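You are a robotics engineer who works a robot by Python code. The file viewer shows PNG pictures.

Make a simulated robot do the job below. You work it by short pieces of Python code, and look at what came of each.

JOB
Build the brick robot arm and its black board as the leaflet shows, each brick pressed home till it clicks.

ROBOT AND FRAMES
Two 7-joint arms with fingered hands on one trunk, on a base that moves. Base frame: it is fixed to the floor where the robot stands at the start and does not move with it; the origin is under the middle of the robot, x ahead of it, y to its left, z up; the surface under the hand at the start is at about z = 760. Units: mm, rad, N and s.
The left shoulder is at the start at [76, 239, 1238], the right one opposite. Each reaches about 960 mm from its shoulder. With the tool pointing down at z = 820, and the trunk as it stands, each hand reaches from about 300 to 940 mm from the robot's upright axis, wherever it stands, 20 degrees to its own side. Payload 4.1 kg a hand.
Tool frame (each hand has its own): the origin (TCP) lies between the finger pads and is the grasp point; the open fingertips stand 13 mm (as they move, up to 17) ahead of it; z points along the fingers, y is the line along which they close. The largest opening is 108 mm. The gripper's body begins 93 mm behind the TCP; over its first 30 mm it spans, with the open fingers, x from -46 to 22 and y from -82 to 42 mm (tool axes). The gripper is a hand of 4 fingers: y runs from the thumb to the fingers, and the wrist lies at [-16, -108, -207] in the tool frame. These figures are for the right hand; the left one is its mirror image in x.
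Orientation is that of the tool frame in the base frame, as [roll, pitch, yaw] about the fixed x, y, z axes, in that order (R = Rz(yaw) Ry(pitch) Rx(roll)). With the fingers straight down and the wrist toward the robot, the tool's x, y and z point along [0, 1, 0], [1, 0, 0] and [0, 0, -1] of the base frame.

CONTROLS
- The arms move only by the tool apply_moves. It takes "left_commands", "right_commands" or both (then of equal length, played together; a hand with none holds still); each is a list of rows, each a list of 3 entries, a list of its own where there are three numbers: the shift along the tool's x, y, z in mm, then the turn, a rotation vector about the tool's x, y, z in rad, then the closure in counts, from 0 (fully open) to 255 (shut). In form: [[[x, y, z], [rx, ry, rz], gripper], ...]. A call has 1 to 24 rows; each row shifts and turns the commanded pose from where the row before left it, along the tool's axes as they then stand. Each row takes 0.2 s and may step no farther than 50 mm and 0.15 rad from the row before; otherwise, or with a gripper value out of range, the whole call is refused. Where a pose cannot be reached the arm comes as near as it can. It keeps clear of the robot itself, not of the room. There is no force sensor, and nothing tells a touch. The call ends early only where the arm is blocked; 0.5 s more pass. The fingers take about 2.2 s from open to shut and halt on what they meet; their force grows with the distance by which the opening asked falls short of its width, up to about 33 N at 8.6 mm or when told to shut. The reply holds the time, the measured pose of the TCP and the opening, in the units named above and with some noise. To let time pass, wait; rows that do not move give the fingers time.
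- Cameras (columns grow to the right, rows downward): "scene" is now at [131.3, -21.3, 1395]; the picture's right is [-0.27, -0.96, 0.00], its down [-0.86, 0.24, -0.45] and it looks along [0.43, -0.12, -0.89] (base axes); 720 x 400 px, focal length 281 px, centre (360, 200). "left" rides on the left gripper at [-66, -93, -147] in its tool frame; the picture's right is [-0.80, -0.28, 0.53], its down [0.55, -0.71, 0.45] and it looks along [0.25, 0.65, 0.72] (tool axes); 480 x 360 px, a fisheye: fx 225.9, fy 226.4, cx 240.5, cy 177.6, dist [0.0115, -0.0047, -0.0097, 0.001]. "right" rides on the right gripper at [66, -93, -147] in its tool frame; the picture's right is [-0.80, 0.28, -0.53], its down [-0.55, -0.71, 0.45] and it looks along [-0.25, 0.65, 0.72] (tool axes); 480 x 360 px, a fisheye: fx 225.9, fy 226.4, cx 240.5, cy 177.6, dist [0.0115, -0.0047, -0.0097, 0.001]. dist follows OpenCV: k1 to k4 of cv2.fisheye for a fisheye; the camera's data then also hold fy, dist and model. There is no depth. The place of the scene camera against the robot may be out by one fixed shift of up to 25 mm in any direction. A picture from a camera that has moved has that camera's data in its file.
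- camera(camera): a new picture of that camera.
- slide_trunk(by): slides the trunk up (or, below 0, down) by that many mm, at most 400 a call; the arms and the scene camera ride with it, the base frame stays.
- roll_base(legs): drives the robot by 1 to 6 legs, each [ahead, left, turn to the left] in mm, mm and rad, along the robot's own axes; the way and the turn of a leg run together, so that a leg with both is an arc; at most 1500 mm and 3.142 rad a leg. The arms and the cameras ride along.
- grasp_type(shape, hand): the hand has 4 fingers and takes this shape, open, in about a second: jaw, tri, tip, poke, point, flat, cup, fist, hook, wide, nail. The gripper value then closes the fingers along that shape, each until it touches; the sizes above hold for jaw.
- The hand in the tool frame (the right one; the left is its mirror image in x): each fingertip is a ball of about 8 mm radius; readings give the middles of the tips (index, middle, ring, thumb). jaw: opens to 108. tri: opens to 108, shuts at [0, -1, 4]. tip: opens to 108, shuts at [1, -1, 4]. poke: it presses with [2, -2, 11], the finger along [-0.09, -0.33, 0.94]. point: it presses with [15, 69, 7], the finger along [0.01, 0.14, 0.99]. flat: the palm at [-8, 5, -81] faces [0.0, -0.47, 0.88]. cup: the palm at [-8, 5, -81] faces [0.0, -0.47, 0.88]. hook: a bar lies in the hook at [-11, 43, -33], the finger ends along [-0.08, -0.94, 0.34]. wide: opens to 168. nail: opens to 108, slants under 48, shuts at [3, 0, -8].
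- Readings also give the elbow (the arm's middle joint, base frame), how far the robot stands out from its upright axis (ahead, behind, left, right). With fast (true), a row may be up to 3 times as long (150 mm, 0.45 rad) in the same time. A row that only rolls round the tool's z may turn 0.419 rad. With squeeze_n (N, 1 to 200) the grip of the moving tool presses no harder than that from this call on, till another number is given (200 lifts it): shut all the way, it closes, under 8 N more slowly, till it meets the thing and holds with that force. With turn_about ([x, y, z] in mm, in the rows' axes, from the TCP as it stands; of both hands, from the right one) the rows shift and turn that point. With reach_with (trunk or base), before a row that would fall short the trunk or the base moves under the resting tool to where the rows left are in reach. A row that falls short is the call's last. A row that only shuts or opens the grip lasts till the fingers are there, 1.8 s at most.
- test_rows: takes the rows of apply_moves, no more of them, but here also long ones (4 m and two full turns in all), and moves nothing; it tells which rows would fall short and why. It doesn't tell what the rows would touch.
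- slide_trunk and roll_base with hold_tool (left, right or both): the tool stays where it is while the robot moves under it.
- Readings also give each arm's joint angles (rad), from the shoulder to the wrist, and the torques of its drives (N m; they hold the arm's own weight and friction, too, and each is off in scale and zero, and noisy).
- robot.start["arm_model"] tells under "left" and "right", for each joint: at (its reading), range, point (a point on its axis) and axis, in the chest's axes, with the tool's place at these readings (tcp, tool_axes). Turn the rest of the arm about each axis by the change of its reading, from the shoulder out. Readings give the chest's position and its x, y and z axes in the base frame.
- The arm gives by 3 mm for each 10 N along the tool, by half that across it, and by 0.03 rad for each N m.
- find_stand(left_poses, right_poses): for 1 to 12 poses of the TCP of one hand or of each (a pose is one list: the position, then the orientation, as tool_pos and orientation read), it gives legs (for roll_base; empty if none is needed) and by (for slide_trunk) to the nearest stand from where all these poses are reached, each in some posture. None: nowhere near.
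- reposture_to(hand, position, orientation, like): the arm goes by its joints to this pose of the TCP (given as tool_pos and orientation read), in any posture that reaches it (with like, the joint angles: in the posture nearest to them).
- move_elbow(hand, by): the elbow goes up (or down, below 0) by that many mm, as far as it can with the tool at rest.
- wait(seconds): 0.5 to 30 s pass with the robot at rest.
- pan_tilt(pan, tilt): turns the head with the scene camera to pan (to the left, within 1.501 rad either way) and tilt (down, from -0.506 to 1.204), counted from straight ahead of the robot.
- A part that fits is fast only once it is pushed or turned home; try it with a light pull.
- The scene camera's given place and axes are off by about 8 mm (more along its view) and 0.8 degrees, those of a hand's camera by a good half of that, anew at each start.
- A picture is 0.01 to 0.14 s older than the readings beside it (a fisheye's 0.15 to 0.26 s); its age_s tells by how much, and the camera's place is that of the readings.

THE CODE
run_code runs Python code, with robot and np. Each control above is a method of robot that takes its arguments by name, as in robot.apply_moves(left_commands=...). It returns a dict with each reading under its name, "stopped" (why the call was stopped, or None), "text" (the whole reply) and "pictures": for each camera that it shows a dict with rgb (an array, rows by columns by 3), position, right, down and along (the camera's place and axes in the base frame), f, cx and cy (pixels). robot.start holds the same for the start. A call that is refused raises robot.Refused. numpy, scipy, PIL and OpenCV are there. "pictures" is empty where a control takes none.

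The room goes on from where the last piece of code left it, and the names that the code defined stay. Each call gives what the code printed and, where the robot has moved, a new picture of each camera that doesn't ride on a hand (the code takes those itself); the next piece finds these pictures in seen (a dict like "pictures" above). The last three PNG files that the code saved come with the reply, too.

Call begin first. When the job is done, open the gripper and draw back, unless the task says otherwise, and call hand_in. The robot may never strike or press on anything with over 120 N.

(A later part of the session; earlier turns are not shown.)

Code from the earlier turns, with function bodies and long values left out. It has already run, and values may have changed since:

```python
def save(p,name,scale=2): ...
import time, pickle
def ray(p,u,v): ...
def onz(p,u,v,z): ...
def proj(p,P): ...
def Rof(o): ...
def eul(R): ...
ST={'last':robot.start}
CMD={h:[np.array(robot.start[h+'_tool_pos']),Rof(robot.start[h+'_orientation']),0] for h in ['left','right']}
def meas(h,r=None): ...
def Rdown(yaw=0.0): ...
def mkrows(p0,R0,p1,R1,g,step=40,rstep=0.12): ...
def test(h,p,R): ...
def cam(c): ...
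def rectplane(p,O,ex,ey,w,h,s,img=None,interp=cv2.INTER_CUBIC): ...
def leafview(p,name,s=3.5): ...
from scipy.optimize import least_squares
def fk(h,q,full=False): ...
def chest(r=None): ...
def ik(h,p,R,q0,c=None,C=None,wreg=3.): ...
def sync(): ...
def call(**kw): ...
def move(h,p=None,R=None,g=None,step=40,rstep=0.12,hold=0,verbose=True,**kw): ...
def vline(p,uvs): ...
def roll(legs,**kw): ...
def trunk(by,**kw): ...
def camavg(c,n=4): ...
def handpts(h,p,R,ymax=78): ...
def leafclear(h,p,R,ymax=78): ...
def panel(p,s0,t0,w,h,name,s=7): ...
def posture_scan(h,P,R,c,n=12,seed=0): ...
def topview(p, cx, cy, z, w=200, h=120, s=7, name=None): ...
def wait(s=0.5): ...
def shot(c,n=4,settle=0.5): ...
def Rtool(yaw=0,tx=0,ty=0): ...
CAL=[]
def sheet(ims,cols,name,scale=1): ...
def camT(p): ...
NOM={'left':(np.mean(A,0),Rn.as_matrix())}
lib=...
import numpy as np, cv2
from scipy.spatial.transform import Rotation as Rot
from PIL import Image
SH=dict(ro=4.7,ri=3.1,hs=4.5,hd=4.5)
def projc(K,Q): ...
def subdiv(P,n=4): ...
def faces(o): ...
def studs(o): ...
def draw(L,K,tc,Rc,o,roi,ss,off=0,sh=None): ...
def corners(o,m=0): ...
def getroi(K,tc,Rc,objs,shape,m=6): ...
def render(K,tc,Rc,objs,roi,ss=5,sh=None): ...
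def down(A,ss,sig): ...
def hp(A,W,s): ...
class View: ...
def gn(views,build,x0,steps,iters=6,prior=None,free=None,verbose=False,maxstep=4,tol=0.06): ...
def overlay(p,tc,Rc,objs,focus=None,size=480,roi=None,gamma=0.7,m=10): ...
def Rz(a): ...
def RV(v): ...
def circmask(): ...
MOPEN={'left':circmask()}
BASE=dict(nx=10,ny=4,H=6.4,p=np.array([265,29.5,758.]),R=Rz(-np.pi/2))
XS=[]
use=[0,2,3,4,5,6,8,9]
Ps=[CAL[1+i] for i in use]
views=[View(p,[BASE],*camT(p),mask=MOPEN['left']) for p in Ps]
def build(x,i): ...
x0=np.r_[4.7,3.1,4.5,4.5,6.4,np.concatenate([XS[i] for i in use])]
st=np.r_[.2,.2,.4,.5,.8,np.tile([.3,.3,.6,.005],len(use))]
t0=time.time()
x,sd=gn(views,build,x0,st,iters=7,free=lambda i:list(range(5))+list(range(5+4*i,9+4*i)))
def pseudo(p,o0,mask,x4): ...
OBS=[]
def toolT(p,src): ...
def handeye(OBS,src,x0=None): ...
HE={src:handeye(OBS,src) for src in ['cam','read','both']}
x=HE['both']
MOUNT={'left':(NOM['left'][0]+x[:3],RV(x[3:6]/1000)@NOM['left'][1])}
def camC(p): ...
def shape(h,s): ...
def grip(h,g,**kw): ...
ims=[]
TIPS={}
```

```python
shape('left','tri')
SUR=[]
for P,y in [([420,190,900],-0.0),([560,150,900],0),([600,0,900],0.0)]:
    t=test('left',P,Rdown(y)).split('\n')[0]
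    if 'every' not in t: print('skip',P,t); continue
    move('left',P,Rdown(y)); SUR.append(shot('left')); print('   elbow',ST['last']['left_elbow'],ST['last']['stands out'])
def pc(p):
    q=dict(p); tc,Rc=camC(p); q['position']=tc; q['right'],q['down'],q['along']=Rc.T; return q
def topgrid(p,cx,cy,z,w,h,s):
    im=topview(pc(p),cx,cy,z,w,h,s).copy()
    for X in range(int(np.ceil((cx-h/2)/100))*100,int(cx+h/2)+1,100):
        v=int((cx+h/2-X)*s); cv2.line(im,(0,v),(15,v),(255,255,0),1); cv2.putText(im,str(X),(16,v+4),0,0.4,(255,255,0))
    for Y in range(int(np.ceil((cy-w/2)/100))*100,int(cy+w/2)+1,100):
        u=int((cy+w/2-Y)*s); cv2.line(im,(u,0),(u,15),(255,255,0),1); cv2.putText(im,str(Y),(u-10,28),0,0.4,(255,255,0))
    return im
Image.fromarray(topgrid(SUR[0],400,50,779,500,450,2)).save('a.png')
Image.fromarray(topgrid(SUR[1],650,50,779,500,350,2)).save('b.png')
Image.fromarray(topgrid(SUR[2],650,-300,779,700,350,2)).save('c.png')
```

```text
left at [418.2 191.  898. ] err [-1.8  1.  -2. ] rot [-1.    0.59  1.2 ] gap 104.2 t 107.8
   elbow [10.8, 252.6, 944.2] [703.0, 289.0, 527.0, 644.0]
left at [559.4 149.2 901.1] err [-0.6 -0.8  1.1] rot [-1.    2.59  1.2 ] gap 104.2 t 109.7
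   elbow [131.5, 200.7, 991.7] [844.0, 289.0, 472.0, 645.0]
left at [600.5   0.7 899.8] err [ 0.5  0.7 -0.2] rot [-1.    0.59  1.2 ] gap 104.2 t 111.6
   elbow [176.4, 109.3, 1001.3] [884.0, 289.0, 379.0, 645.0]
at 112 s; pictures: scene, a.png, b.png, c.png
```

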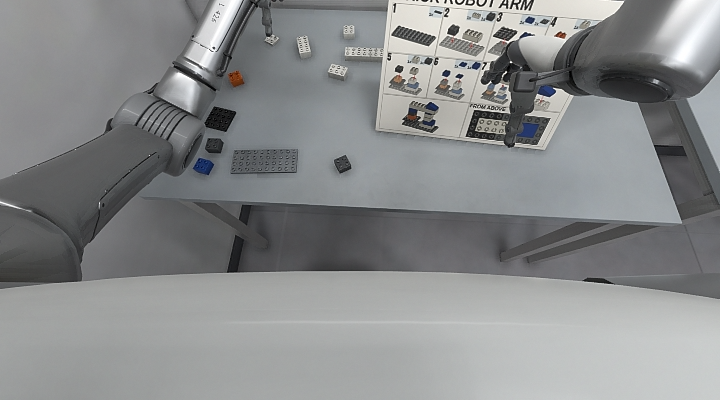

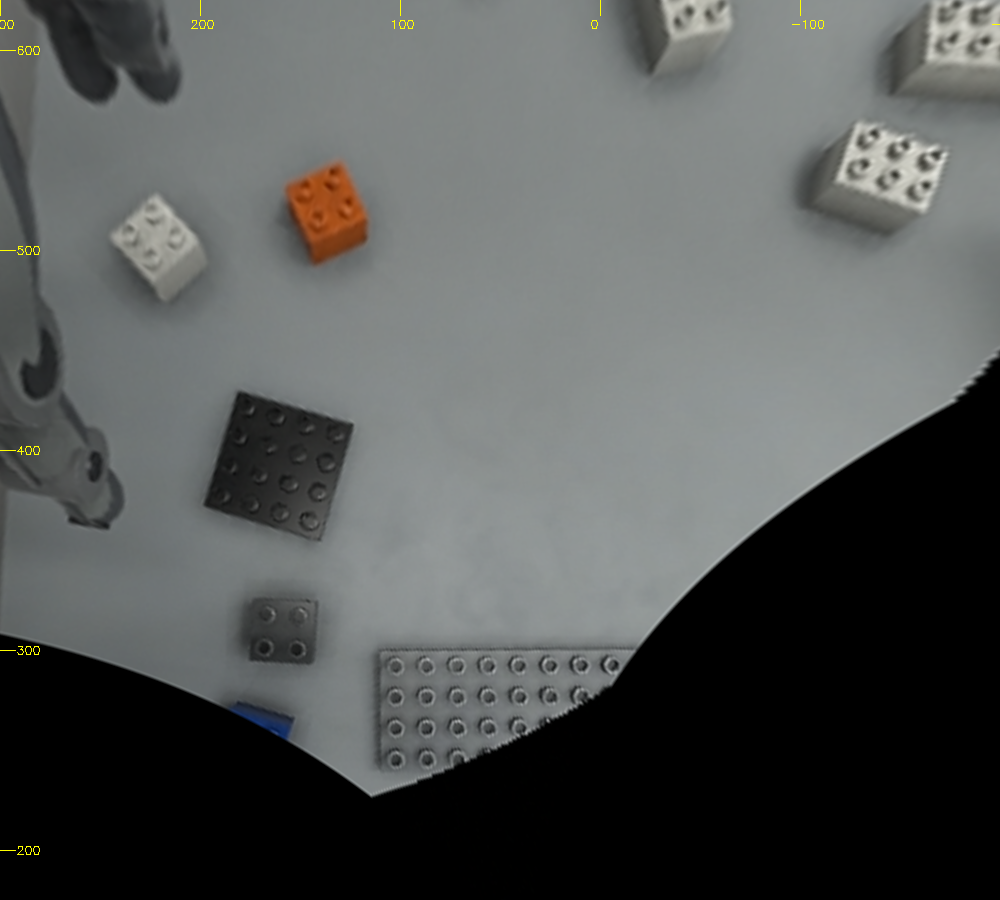

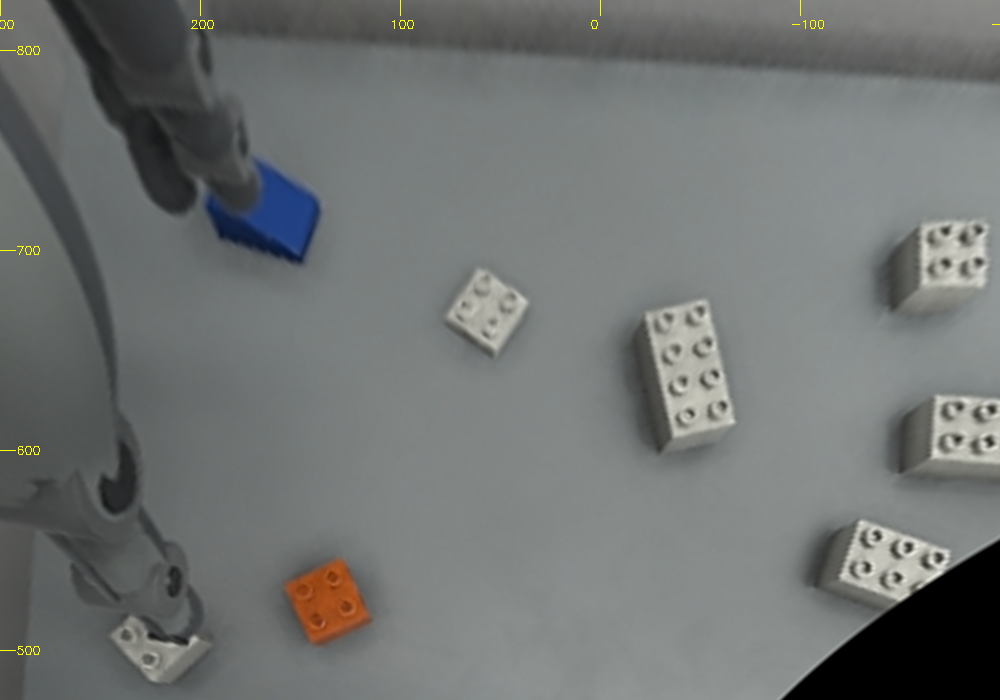

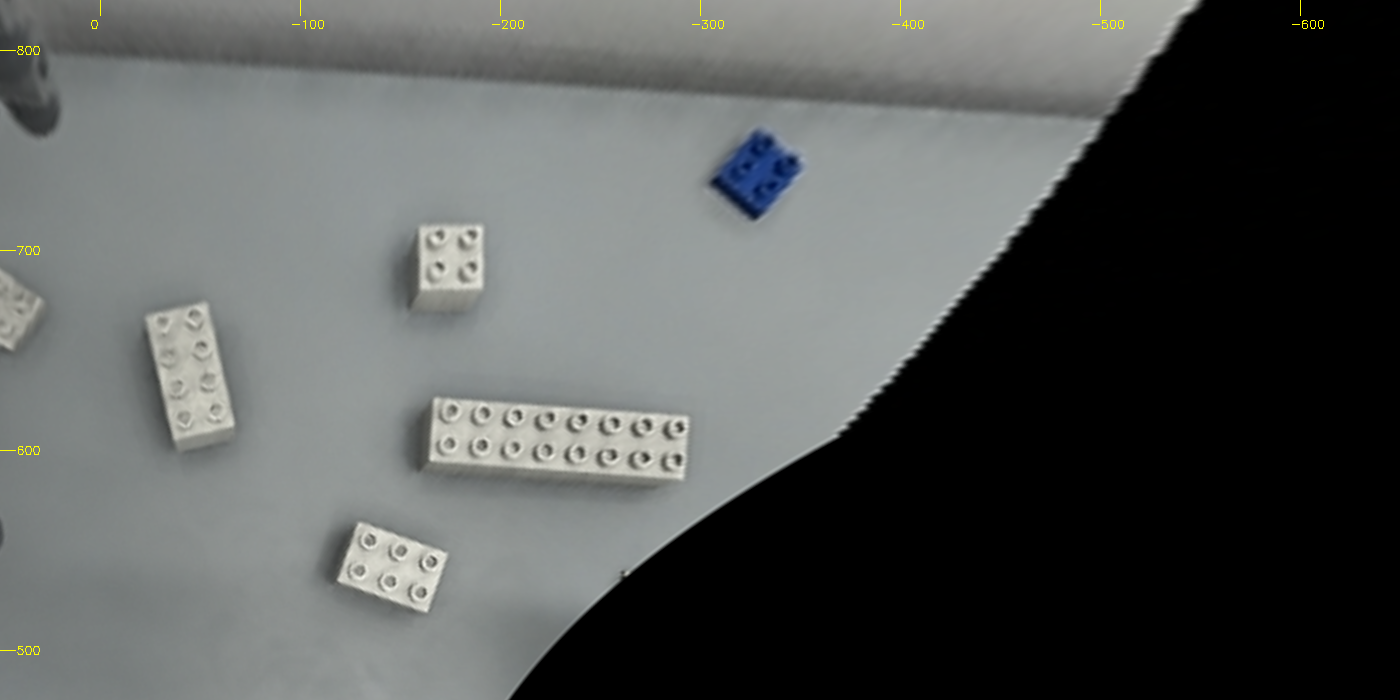

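```python
ZT=759.5
def mk(nx,ny,H,x,y,yawdeg,**k): return dict(nx=nx,ny=ny,H=H,p=np.array([x,y,ZT]),R=Rz(np.radians(yawdeg)),**k)
OB=dict(orange=mk(2,2,19.2,526,138,22),w22b=mk(2,2,19.2,508,223,42),black=mk(4,4,6.4,395,163,-16),dg1=mk(2,2,19.2,309,159,-3),blue=mk(2,2,19.2,250,172,-14),
  dg2=mk(2,2,19.2,252,-165,30),w24=mk(4,2,19.2,641,-45,12),w22a=mk(2,2,19.2,697,-176,0),w28=mk(8,2,19.2,606,-230,-94),w23=mk(3,2,19.2,543,-147,-108),wpl=mk(2,2,6.4,681,56,-38),bpl=mk(2,2,6.4,752,-345,-43))
def yawof(o): return np.arctan2(o['R'][1,0],o['R'][0,0])
def visible(p,o,mask):
    tc,Rc=camC(p); Q=(corners(o)-tc)@Rc
    if (Q[:,2]<20).any(): return 0
    uv=projc(p,Q); return np.mean([0<=u<p['rgb'].shape[1]-1 and 0<=w<p['rgb'].shape[0]-1 and (mask is None or mask[int(w),int(u)]>0) for u,w in uv])
def fitflat(o,pics,masks=None,zfree=False,Hfree=False,coarse=True,others=(),sd=4,search=0):
    Ts=[camC(p) for p in pics]; masks=masks or [MOPEN.get(p['cam']) for p in pics]; others=list(others); k=len(others)
    views=[View(p,others+[o],*T,mask=m,focus=[k]) for p,T,m in zip(pics,Ts,masks)]
    def build(x,i): return others+[dict(o,p=x[:3].copy(),R=Rz(x[3]),H=x[4])],*Ts[i],None
    x0=np.r_[o['p'],yawof(o),o['H']]; x=x0.copy(); sds=[sd,sd,2 if zfree else .001,.2,3 if Hfree else .001]
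    idx=[0,1,3]+([2] if zfree else [])+([4] if Hfree else [])
    if coarse:
        sg=[v.sig for v in views]
        for v in views: v.sig=1.3; v.hps=0; v.band=5
        x,s=gn(views,build,x,[.6,.6,.8,.03,.6],iters=6,prior=(x0,sds),free=lambda i:idx)
        for v,s_ in zip(views,sg): v.sig=s_; v.hps=2.5; v.band=3
    x,s=gn(views,build,x,[.3,.3,.5,.015,.4],iters=6,prior=(x0,sds),free=lambda i:idx)
    return build(x,0)[0][-1],s,[round(float(v.r2),2) for v in views]
ims=[]
for k,o in OB.items():
    pics=[p for p in CAL+SUR if visible(p,o,MOPEN['left'])>0.95]
    pics=sorted(pics,key=lambda p:np.linalg.norm(p['position']-o['p']))[:4]
    o2,s,r2=fitflat(o,pics,zfree=True,Hfree=True,sd=8); print(k,o2['p'],round(np.degrees(yawof(o2)),1),'H',round(o2['H'],2),'top',round(o2['p'][2]+o2['H'],2),r2)
    ims.append(overlay(pics[0],*camC(pics[0]),[o2],size=300)); OB[k]=dict(o2,H=o['H'],p=np.r_[o2['p'][:2],ZT])
sheet(ims,3,'a.png')
```

```text
orange [524.91 137.05 759.94] 24.6 H 17.29 top 777.23 [0.72, 0.79, 0.76, 0.85]
w22b [506.94 223.49 759.75] 42.7 H 17.34 top 777.09 [0.83, 0.62, 0.72]
black [395.98 162.47 760.32] -16.3 H 3.92 top 764.24 [0.64, 0.9]
dg1 [310.5  159.3  758.46] -3.6 H 18.27 top 776.73 [0.73, 0.82, 0.69, 0.88]
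blue [251.78 174.2  760.27] -16.3 H 17.5 top 777.77 [0.89, 0.75, 0.88, 0.85]
dg2 [ 252.72 -163.41  760.39] 25.4 H 18.27 top 778.65 [0.77, 0.81, 0.84, 0.75]
w24 [640.51 -44.65 756.17] 12.8 H 21.98 top 778.15 [0.77, 0.72, 0.76, 0.72]
w22a [ 696.06 -175.12  755.36] 0.5 H 24.03 top 779.39 [0.85, 0.51, 0.56, 0.7]
w28 [ 605.95 -229.03  755.01] -94.1 H 23.57 top 778.58 [0.86, 0.77, 0.57, 0.53]
w23 [ 541.57 -145.73  757.96] -109.5 H 21.34 top 779.3 [0.86, 0.74, 0.79, 0.63]
wpl [679.58  55.26 759.7 ] -34.6 H 5.31 top 765.01 [0.72, 0.62, 0.84, 0.81]
bpl [ 751.43 -343.74  760.07] -40.6 H 4.39 top 764.46 [0.9, 0.91, 0.89, 0.9]
at 112 s; pictures: a.png
```

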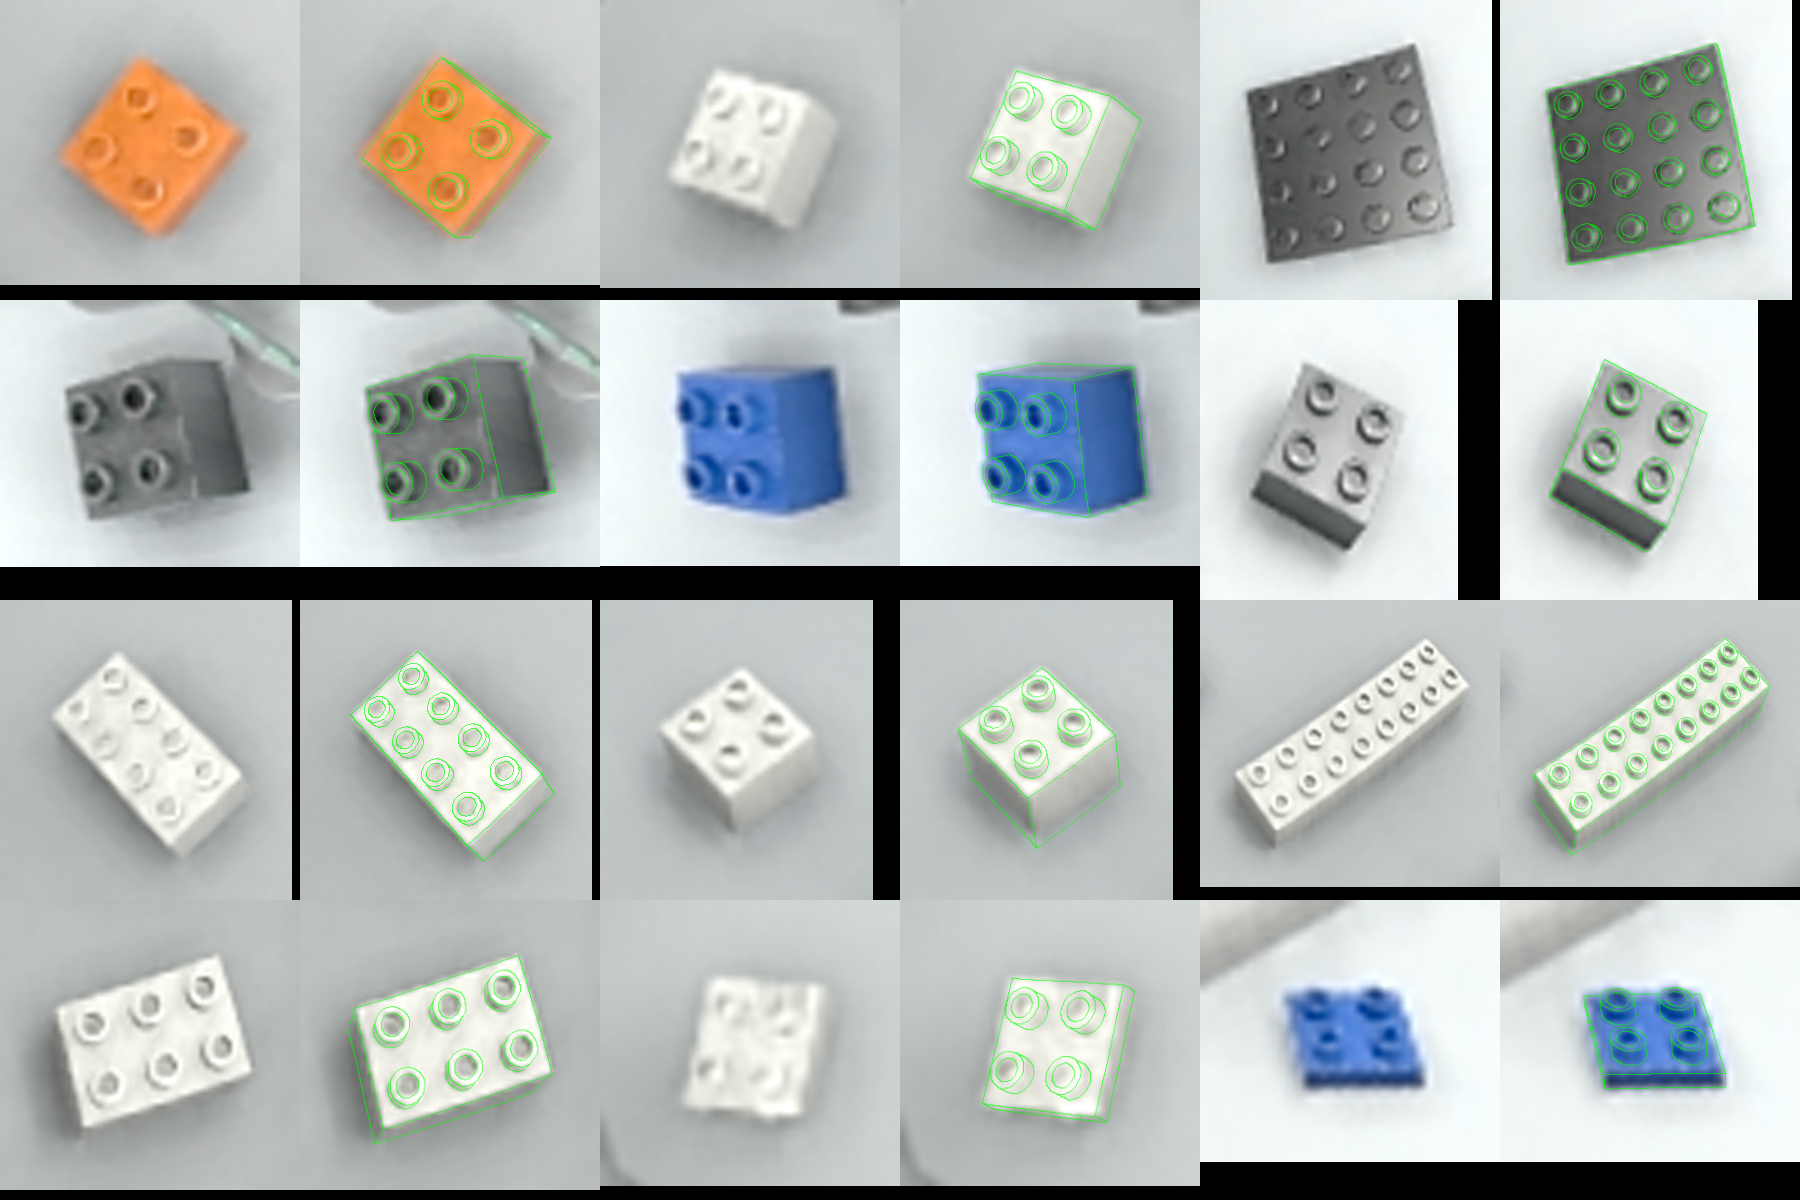

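```python
ZT=759.0
for o in OB.values(): o['p'][2]=ZT
BASE['p'][2]=ZT
def crop(p,P,half=60,size=480,gamma=0.8):
    tc,Rc=camC(p); u,v=projc(p,(np.array(P,float)-tc)@Rc); 
    M=np.array([[size/(2*half),0,-(u-half)*size/(2*half)],[0,size/(2*half),-(v-half)*size/(2*half)]])
    I=cv2.warpAffine(p['f32'],M,(size,size),flags=cv2.INTER_CUBIC); return (np.clip(I/max(np.percentile(I,99.8),1),0,1)**gamma*255).astype(np.uint8)
def graspyaw(o,pref=0):
    a=yawof(o)+np.pi/2; per=np.pi/2 if o['nx']==o['ny'] else np.pi
    return a-np.round((a-pref)/per)*per
o=OB['dg1']; gy=graspyaw(o); print(np.degrees(gy))
move('left',[o['p'][0],o['p'][1],880],Rdown(gy),g=0)
grip('left',155)
move('left',[o['p'][0],o['p'][1],815])
p=shot('left'); print(ST['last']['left_fingertips'],ST['last']['stands out'],ST['last']['left_joint angles'])
save(p,'a.png')
```

```text
-3.556630505801909
left at [308.5 158.9 880.4] err [-2.  -0.4  0.4] rot [-2.4  -6.46  0.29] gap 104.2 t 114.4
left at [308.8 159.4 813.9] err [-1.7  0.1 -1.1] rot [-1.89  1.72 -3.72] gap 41.4 t 117.1
[[-8.6, 28.0, 4.1], [9.9, 28.8, 4.0], [27.2, -7.6, -58.7], [1.8, -29.2, 3.3]] [581.0, 289.0, 508.0, 645.0] [-0.03, 0.534, -0.141, 2.169, 0.36, -1.374, 0.339]
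at 118 s; pictures: scene, a.png
```

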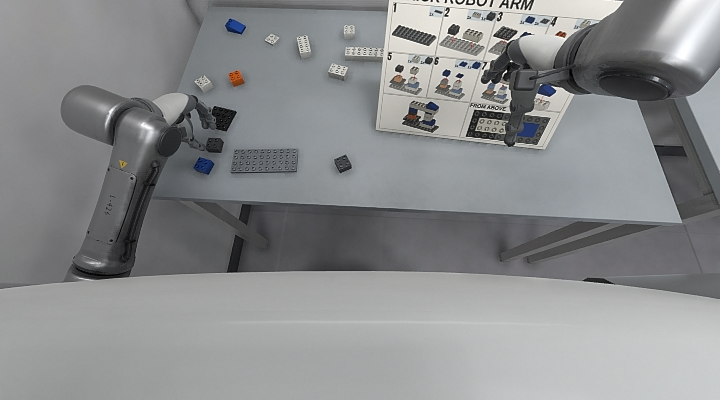

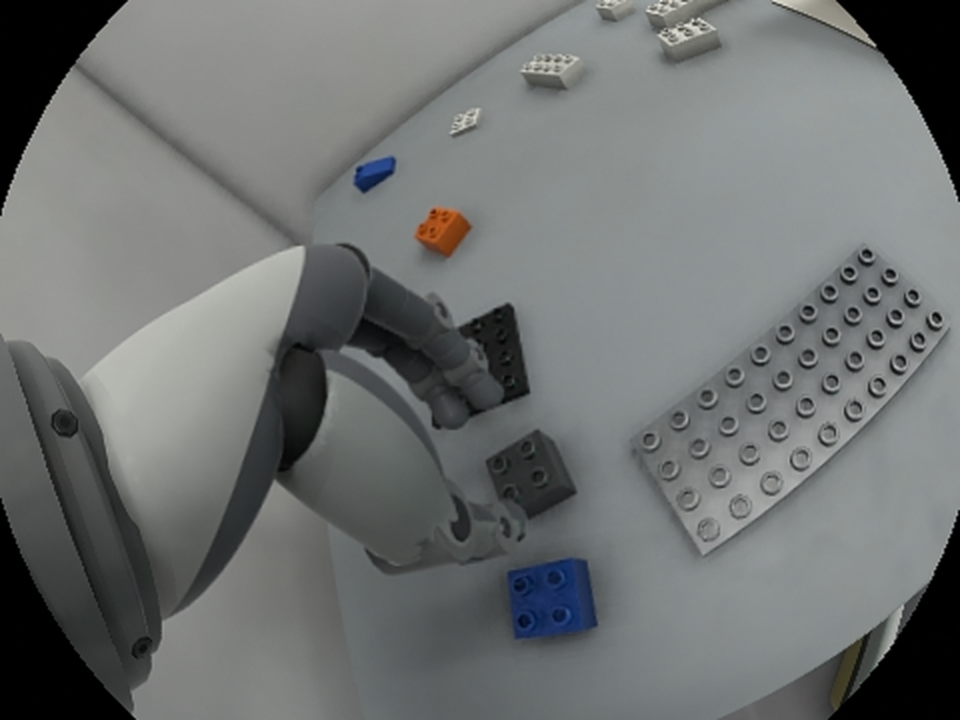

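```python
bodypoly=np.array([(0,335),(85,370),(150,310),(300,236),(360,240),(378,262),(400,300),(400,385),(432,440),(452,490),(474,512),(470,560),(430,580),(375,578),(355,548),(285,492),(240,570),(170,625),(130,720),(0,720)])/2
def mirror(P): P=np.array(P,float).copy(); P[...,0]=480-P[...,0]; return P
def handmask(p,extra=0):
    h=p['cam']
    if h=='scene': return None
    mi=(lambda P:np.array(P,float)) if h=='left' else mirror
    M=circmask(); cv2.fillPoly(M,[mi(bodypoly).astype(np.int32)],0)
    a,B=MOUNT[h]; tips=np.array(p['read'][h+'_fingertips']); 
    for i,t in enumerate(tips):
        if t[2]<-30: continue
        Q=(t-a)@B; uv=projc(p,Q); r=p['f']*8.3/np.linalg.norm(Q)+1+extra
        anchor=mi([[190,147],[168,160],[160,170],[222,268]][i])
        cv2.line(M,tuple(np.round(uv).astype(int).tolist()),tuple(anchor.astype(int).tolist()),0,int(2*r))
        d=(anchor-uv)/np.linalg.norm(anchor-uv)
        c=uv+d*(10 if i==3 else 18); cv2.line(M,tuple(np.round(c).astype(int).tolist()),tuple(anchor.astype(int).tolist()),0,int(2*r+(8 if i==3 else 5)))
    return M
def maskview(p,M): 
    I=p['rgb'].copy(); I[M==0,0]=np.minimum(255,I[M==0,0].astype(int)+60); return I
o2,s,r2=fitflat(OB['dg1'],[p],[handmask(p)],coarse=False); print(o2['p'],np.degrees(yawof(o2)),r2)
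def est(h,p=None):
    p=p or shot(h,n=1,settle=0.5); return toolT(p,'both')
def goto(h,P,R=None,tol=0.9,n=2,**kw):
    R=CMD[h][1] if R is None else R; P=np.array(P,float)
    move(h,P,R,verbose=False,**kw)
    for i in range(n+1):
        t,Rm=est(h); e=P-t; er=Rot.from_matrix(R@Rm.T).as_rotvec()
        if (np.abs(e).max()<tol and np.abs(er).max()<0.008) or i==n: break
        move(h,CMD[h][0]+0.8*e,RV(0.7*er)@CMD[h][1],verbose=False)
    print(h,'goto',P,'left over',e,er*1000,'cmd offset',CMD[h][0]-P)
P=np.r_[(o2['p'][:2]+OB['dg1']['p'][:2])/2,ZT+14+4]
goto('left',P+[0,0,22],Rdown(gy))
off=CMD['left'][0]-(P+[0,0,22])
move('left',P+off,step=10)
pa=shot('left')
grip('left',255); r=wait(0.5); print(r['left_finger_gap'],r['left_fingertips'],r['left_tool_pos'])
pb=shot('left')
move('left',P+off+[0,0,40],step=10)
pcx=shot('left'); r=ST['last']; print(r['left_finger_gap'],r['left_fingertips'])
sheet([crop(q,toolT(q,'both')[0],50,600) for q in (pa,pb,pcx)],3,'a.png')
Image.fromarray(maskview(pcx,handmask(pcx))).resize((960,720)).save('b.png')
```

```text
[310.36 158.53 759.  ] -3.290922369307832 [0.81]
left goto [310.43 158.91 799.  ] left over [ 0.65 -0.2   0.27] [ 3.21 -0.55 -0.43] cmd offset [0. 0. 0.]
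left at [309.1 159.5 776.8] err [-1.33  0.59 -0.2 ] rot [-0.1  -1.59 -2.72] gap 41.4 t 119.6
23.9 [[-9.2, 19.8, 3.9], [9.5, 21.4, 3.8], [26.7, -6.1, -65.2], [0.8, -20.3, 3.1]] [309.0, 159.5, 777.0]
left at [309.2 157.7 816.4] err [-1.23 -1.21 -0.6 ] rot [-1.96  0.72 -0.72] gap 23.5 t 123.5
23.5 [[-9.2, 19.8, 3.9], [9.5, 21.4, 3.8], [27.2, -4.1, -71.1], [0.8, -20.3, 3.1]]
at 124 s; pictures: scene, a.png, b.png
```

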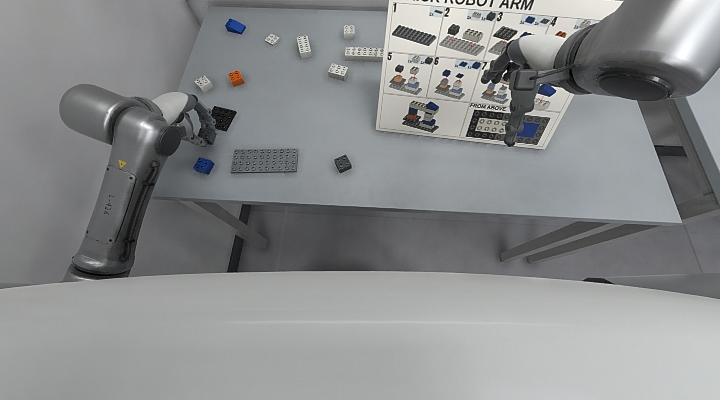

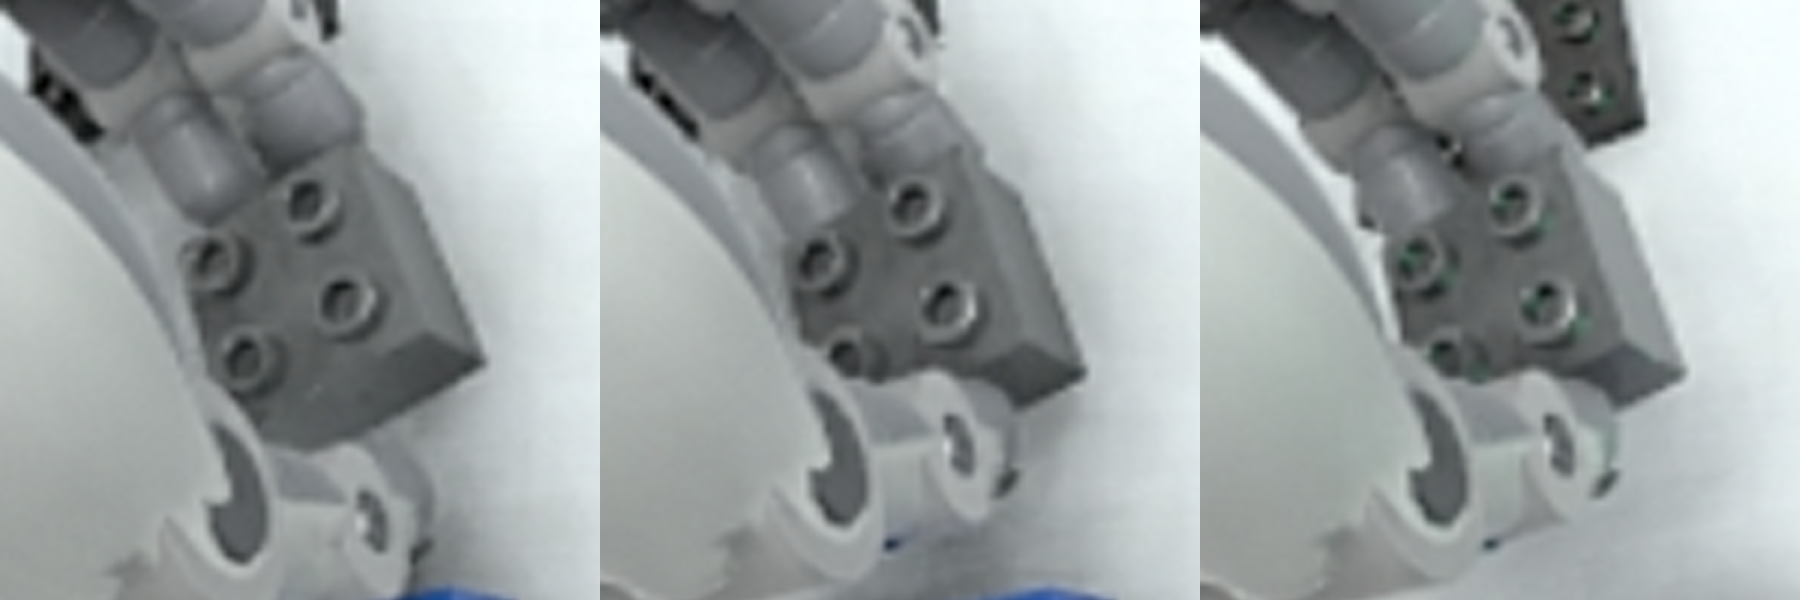

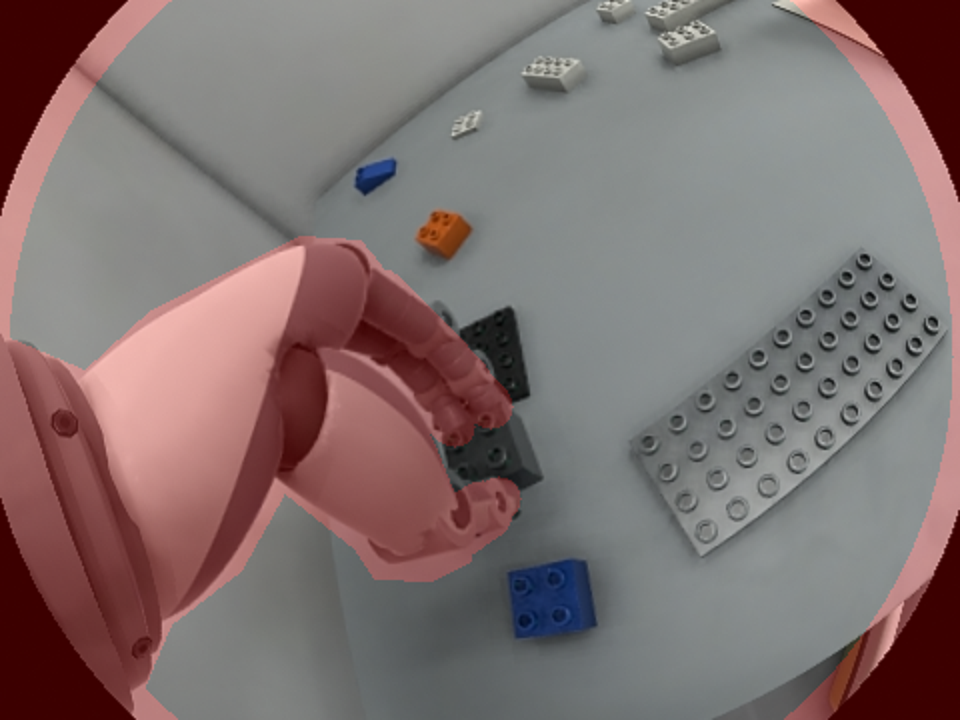

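```python
def handmask2(p,held=None):
    # held: object in tool frame
    h=p['cam']; mi=(lambda P:np.array(P,float)) if h=='left' else mirror
    M=circmask(); cv2.fillPoly(M,[mi(bodypoly).astype(np.int32)],0); F=np.ones_like(M)
    a,B=MOUNT[h]; tips=np.array(p['read'][h+'_fingertips'])
    for i,t in enumerate(tips):
        if t[2]<-30: continue
        Q=(t-a)@B; uv=projc(p,Q); r=p['f']*8.3/np.linalg.norm(Q)+1.5
        anchor=mi([[190,147],[168,160],[160,170],[222,268]][i]); T=M if i==3 else F
        cv2.line(T,tuple(np.round(uv).astype(int).tolist()),tuple(anchor.astype(int).tolist()),0,int(2*r))
        d=(anchor-uv)/np.linalg.norm(anchor-uv)
        c=uv+d*(8 if i==3 else 18); cv2.line(T,tuple(np.round(c).astype(int).tolist()),tuple(anchor.astype(int).tolist()),0,int(2*r+(5 if i==3 else 5)))
    if held is None: return M&F,M&F
    S=(render(p,a,B,[held],[0,0,480,360],1)>0).astype(np.uint8)
    Min=M&(F|cv2.erode(S,np.ones((3,3),np.uint8)))
    Mout=M&F&(1-cv2.dilate(S,np.ones((5,5),np.uint8)))
    return Min,Mout
def totool(o,t,R): return dict(o,p=R.T@(o['p']-t),R=R.T@o['R'])
def toworld(o,t,R): return dict(o,p=t+R@o['p'],R=R@o['R'])
def fithand(pics,held,sdt=(2,2,1.0),sdr=(.03,.03,.08),iters=7):
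    h=pics[0]['cam']; a,B=MOUNT[h]; c=np.array([0,0,held['H']*0.7])
    def build(x,i):
        R=RV(x[3:])@held['R']; return [dict(held,R=R,p=held['p']+held['R']@c-R@c+x[:3])],a,B,None
    x=np.zeros(6)
    for rep in range(2):
        views=[View(p,build(x,0)[0],a,B,mask=handmask2(p,build(x,0)[0][0])[0],band=2) for p in pics]
        x,sd=gn(views,build,x,[.3,.3,.4,.02,.02,.015],iters=iters if rep==0 else 3,prior=(np.zeros(6),np.r_[sdt,sdr]))
    o=build(x,0)[0][0]; z=o['R'][:,2]
    print('in hand p',o['p'],'tilt(mrad)',z[:2]*1000,'yaw',round(np.degrees(np.arctan2(o['R'][1,0],o['R'][0,0])),2),'change',x[:3],x[3:]*1000,'r2',[round(float(v.r2),2) for v in views])
    return o
held0=totool(o2,*toolT(pb,'both')); print(held0['p'])
for q in (pa,pb,pcx): held=fithand([q],held0)
Image.fromarray(overlay(pcx,*MOUNT['left'],[held],size=600)).save('a.png')
def site(col,z,nx=2,ny=2,H=19.2,**k):
    # col = centre of the part in studs from the plate's left end; z = height of its underside over the table
    return dict(nx=nx,ny=ny,H=H,p=BASE['p']+BASE['R']@np.array([(col-5)*16,0,z]),R=BASE['R'].copy(),**k)
def toolfor(held,tgt,Rcur,flip=True):
    n=4 if held['nx']==held['ny'] else (1 if held.get('slope') else 2)
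    best=min([tgt['R']@Rz(2*np.pi*k/n)@held['R'].T for k in range(n)],key=lambda R:np.linalg.norm(Rot.from_matrix(R@Rcur.T).as_rotvec()))
    return tgt['p']-best@held['p'],best
tgt=site(2,6.4); P,R=toolfor(held,tgt,Rdown(0)); print(P,eul(R))
move('left',P+[0,0,35],R)
p=shot('left'); save(p,'b.png')
```

```text
[-0.74  2.15 18.36]
in hand p [ 1.3   3.11 20.1 ] tilt(mrad) [-12.24 -14.93] yaw 89.95 change [1.9  0.75 1.75] [-15.69  10.55   5.04] r2 [0.72]
in hand p [ 1.08  1.78 19.26] tilt(mrad) [-34.03  -9.36] yaw 91.85 change [ 1.39 -0.51  0.9 ] [-9.46 32.48 38.25] r2 [0.68]
in hand p [ 1.54  2.57 20.61] tilt(mrad) [-22.61  -4.32] yaw 92.45 change [1.99 0.34 2.26] [-4.51 20.97 48.71] r2 [0.61]
[264.95  75.92 786.05] [-3.14  0.02  1.62]
left at [264.   75.9 822.2] err [-0.95 -0.02  1.15] rot [-1.13 -4.98  5.19] gap 23.5 t 125.3
at 126 s; pictures: scene, a.png, b.png
```

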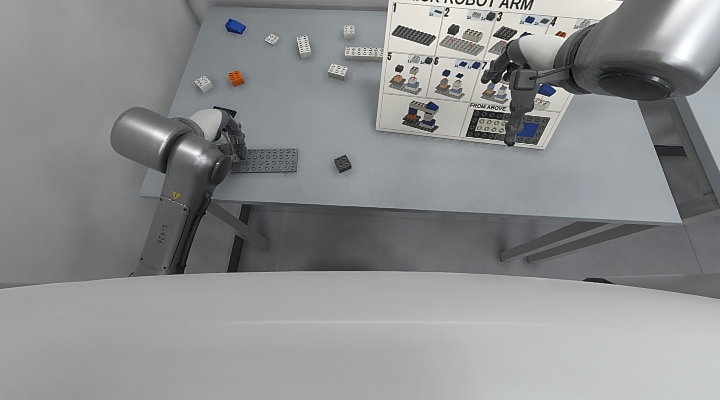

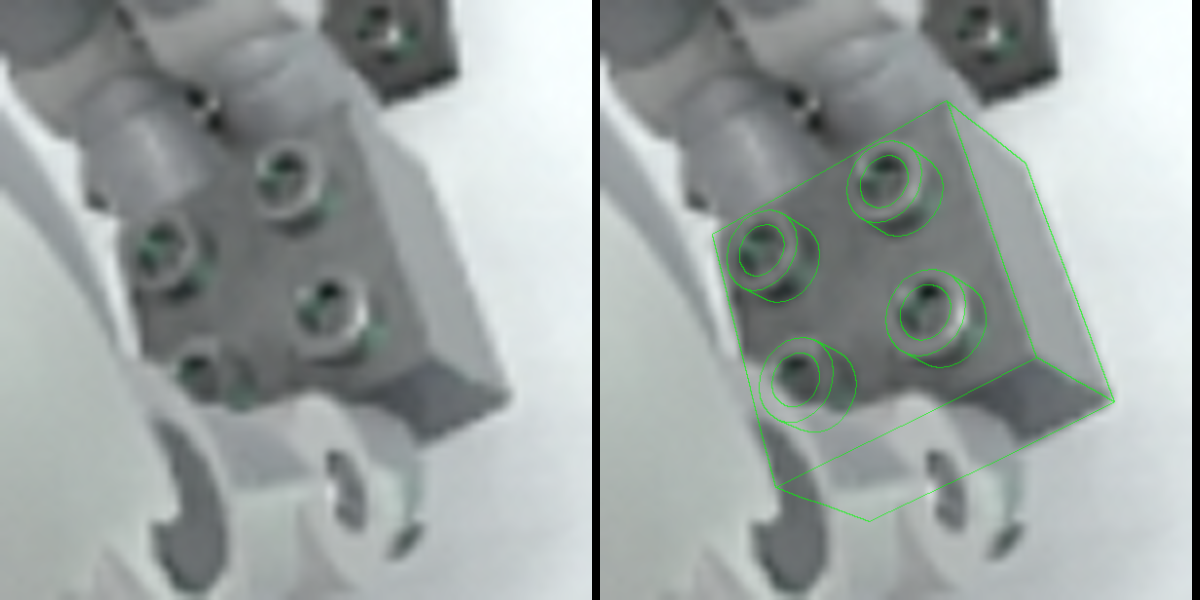

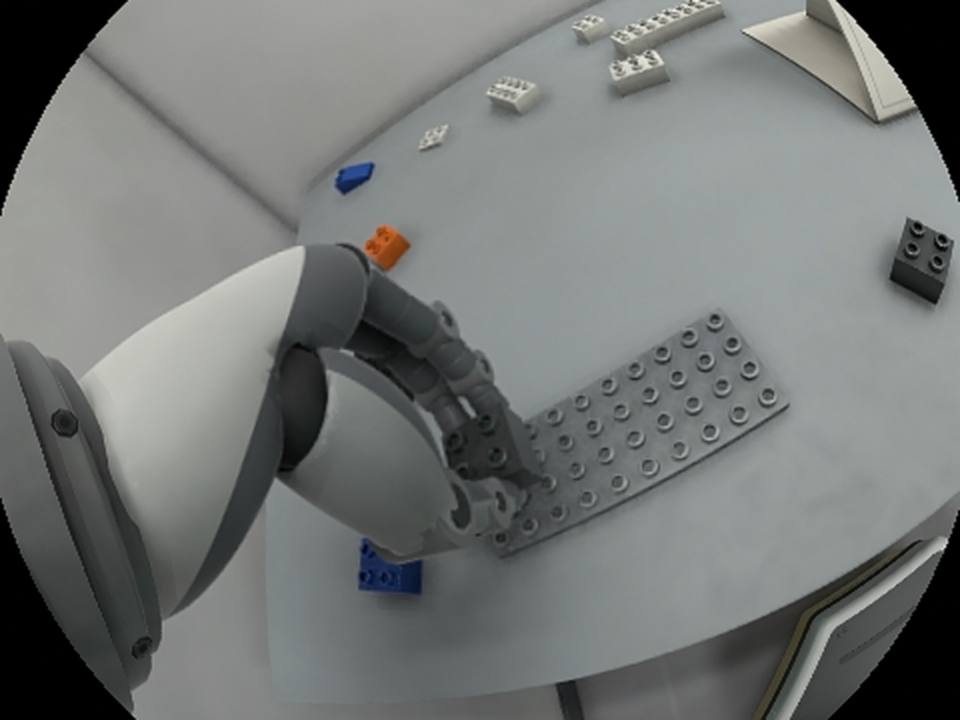

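```python
lib=lib.replace("a=o['nx']*8-0.1; b=o['ny']*8-0.1; H=o['H']","gp=o.get('gap',SH['gap']); a=o['nx']*8-gp; b=o['ny']*8-gp; H=o['H']").replace("SH=dict(ro=4.7,ri=3.1,hs=4.5,hd=4.5)","SH=dict(ro=4.5,ri=2.85,hs=4.5,hd=2.8,gap=0.1)")
exec(lib)
# pitch check
def scalecheck(OBS):
    h='left'; tn,Rn=NOM[h]; n=len(OBS)
    def f(x):
        r=[]
        for i,(p,S,uv) in enumerate(OBS):
            t,R=toolT(p,'both'); d=x[11+6*i:17+6*i]
            R=RV(d[3:]/1000)@R; t=t+d[:3]; tc=t+R@(tn+x[:3]); Rc=R@RV(x[3:6]/1000)@Rn
            P=(S*[x[10],x[10],1])@Rz(x[9]).T+x[6:9]
            r.append(((projc(p,(P-tc)@Rc)-uv)/0.3).ravel()); r.append(d[:3]/0.35); r.append(d[3:]/0.6)
        r.append(x[:3]/4); r.append(x[3:6]/8); return np.concatenate(r)
    s=least_squares(f,np.r_[np.zeros(6),265,29.5,760,-1.564,1,np.zeros(6*n)]); sd=np.sqrt(np.diag(np.linalg.inv(s.jac.T@s.jac)))
    print(s.x[:9],'pitch',16*s.x[10],16*sd[10])
scalecheck(OBS)
for k in ['dg1','dg2','blue','orange','black']:
    o=OB[k]; pics=[q for q in CAL+SUR if visible(q,o,MOPEN['left'])>0.95]
    pics=sorted(pics,key=lambda q:np.linalg.norm(q['position']-o['p']))[:6]; Ts=[camC(q) for q in pics]; n=len(pics)
    views=[View(q,[o],*T,mask=MOPEN['left']) for q,T in zip(pics,Ts)]
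    def build(x,i): return [dict(o,p=np.r_[x[:2],x[2]-x[4]],R=Rz(x[3]),H=x[4],gap=x[5])],Ts[i][0]+x[7+3*i:10+3*i],Ts[i][1],dict(SH,hs=x[6])
    x0=np.r_[o['p'][:2],ZT+o['H'],yawof(o),o['H'],0.1,4.5,np.zeros(3*n)]
    x,sd=gn(views,build,x0,np.r_[.3,.3,.4,.015,.4,.2,.4,np.ones(3*n)*.3],iters=7,prior=(x0,np.r_[3,3,3,.1,3,1,1,np.ones(3*n)*.4]),free=lambda i:list(range(7))+[7+3*i,8+3*i,9+3*i])
    print(k,x[:7],sd[:7])
```

```text
[ -0.51   4.69   0.41   7.69  -1.16  -1.92 267.82  29.16 759.19] pitch 15.971429681436739 0.05157271816510727
dg1 [310.24 158.87 777.75  -0.06  18.49   0.34   4.62] [0.17 0.17 0.11 0.   0.1  0.03 0.07]
dg2 [ 252.79 -163.28  779.04    0.45   18.97    0.46    3.66] [0.2  0.22 0.12 0.   0.1  0.03 0.06]
blue [251.75 174.26 778.18  -0.29  18.38   0.45   4.15] [0.2  0.23 0.12 0.   0.11 0.03 0.08]
orange [525.04 136.91 777.64   0.43  18.23   0.45   4.32] [0.18 0.19 0.2  0.   0.14 0.04 0.11]
black [395.91 162.57 764.72  -0.29   4.75   0.31   4.16] [0.29 0.28 0.11 0.   0.15 0.04 0.08]
at 126 s; pictures: none, as the robot has not moved
```

```python
lib=lib.replace("gap=0.1)","gap=0.42)").replace("        if (eye-np.array(P[0]))@np.array(n)>0: fill(","        P=np.array(P,float); P[:,2]=np.maximum(P[:,2],o.get('lift',0.6))\n        if (eye-np.array(P[0]))@np.array(n)>0: fill(").replace("hs=4.5,hd=2.8","hs=4.4,hd=2.8")
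exec(lib); open('lib.py','w').write(lib)
for q in (pa,pb,pcx,p): held=fithand([q],held0)
held=fithand([pb,pcx],held0,sdt=(2,2,0.3),sdr=(.01,.01,.08))
BUILT=[]   # parts on the plate, in the plate's frame
def stack(B=None,parts=None):
    B=B or BASE; return [B]+[toworld(o,B['p'],B['R']) for o in (BUILT if parts is None else parts)]
def fitbase(p,mask=None,coarse=False,sdz=0.6,T=None,upd=False,parts=None):
    tc,Rc=T or camC(p); mask=handmask2(p)[1] if mask is None else mask
    def build(x,i): return stack(dict(BASE,p=x[:3].copy(),R=RV([x[4],x[5],0])@Rz(x[3])),parts),tc,Rc,None
    x0=np.r_[BASE['p'][:2],ZT,yawof(BASE),0,0]; v=View(p,build(x0,0)[0],tc,Rc,mask=mask); x=x0; pr=(x0,[4,4,sdz,.1,.001,.001]); fr=lambda i:[0,1,2,3]
    if coarse:
        s=v.sig; v.sig=1.3; x,sd=gn([v],build,x,[.5,.5,1,.008,.01,.01],iters=5,prior=pr,free=fr); v.sig=s
    x,sd=gn([v],build,x,[.3,.3,.6,.005,.01,.01],iters=5,prior=pr,free=fr)
    B=build(x,0)[0][0]; print('plate',B['p'],round(np.degrees(x[3]),2),'r2',round(float(v.r2),2))
    if upd: BASE['p']=np.r_[B['p'][:2],ZT]; BASE['R']=Rz(x[3])
    return B
def rel(p,held,part,**k):
    # pose of the held part against its place, in the plate's frame, from one picture
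    B=fitbase(p,handmask2(p,held)[1],**k); t,R=toolT(p,'both'); tg=toworld(part,B['p'],B['R'])
    P,Rw=toolfor(held,tg,R); hw=toworld(held,t,R)
    er=Rot.from_matrix(Rw@R.T).as_rotvec(); e=tg['p']-hw['p']
    print('  brick must move',e,'turn(mrad)',er*1000)
    return e,er,B,hw
def part(col,z,nx=2,ny=2,H=19.2,**k): return dict(nx=nx,ny=ny,H=H,p=np.array([(col-5)*16,0,z]),R=np.eye(3),**k)
def nudge(h,held,e,er,dz=0,**k):
    p0,R0,_=CMD[h]; hp_=p0+R0@held['p']; R=RV(er)@R0
    return move(h,hp_+e+[0,0,dz]-R@held['p'],R,**k)
pt=part(2,6.4)
e_,er,B,hw=rel(p,held,pt)
nudge('left',held,e_,er,dz=8,step=10)
p=shot('left'); e_,er,B,hw=rel(p,held,pt)
Image.fromarray(overlay(p,*camC(p),[B,hw],focus=[1],size=700,m=25)).save('a.png')
```

```text
in hand p [ 0.07  1.36 17.92] tilt(mrad) [-0.47  4.09] yaw 89.87 change [ 0.82 -0.75 -0.43] [ 3.3  -1.26  3.86] r2 [0.73]
in hand p [ 0.05  0.4  17.65] tilt(mrad) [-19.55   7.18] yaw 91.92 change [ 0.54 -1.66 -0.71] [ 6.81 17.67 39.7 ] r2 [0.68]
in hand p [ 0.19  0.56 17.81] tilt(mrad) [-19.25   9.55] yaw 92.21 change [ 0.69 -1.48 -0.55] [ 9.23 17.3  44.7 ] r2 [0.63]
in hand p [ 0.19  0.57 18.04] tilt(mrad) [-17.91  10.86] yaw 92.2 change [ 0.71 -1.45 -0.32] [10.51 15.93 44.51] r2 [0.43]
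in hand p [ 0.24  0.72 18.12] tilt(mrad) [-16.63   7.34] yaw 92.24 change [ 0.77 -1.35 -0.23] [ 6.97 14.72 45.26] r2 [0.67, 0.62]
plate [268.14  29.64 759.39] -89.55 r2 0.74
  brick must move [  3.89   1.91 -37.7 ] turn(mrad) [ 8.07 -9.61 -6.  ]
left at [265.8  76.5 792.4] err [-2.87 -1.19  1.05] rot [0.91 2.11 0.23] gap 23.5 t 126.9
plate [267.5   29.56 759.21] -89.56 r2 0.78
  brick must move [ 0.71  0.92 -7.97] turn(mrad) [-0.79 -1.31  3.32]
at 127 s; pictures: scene, a.png
```

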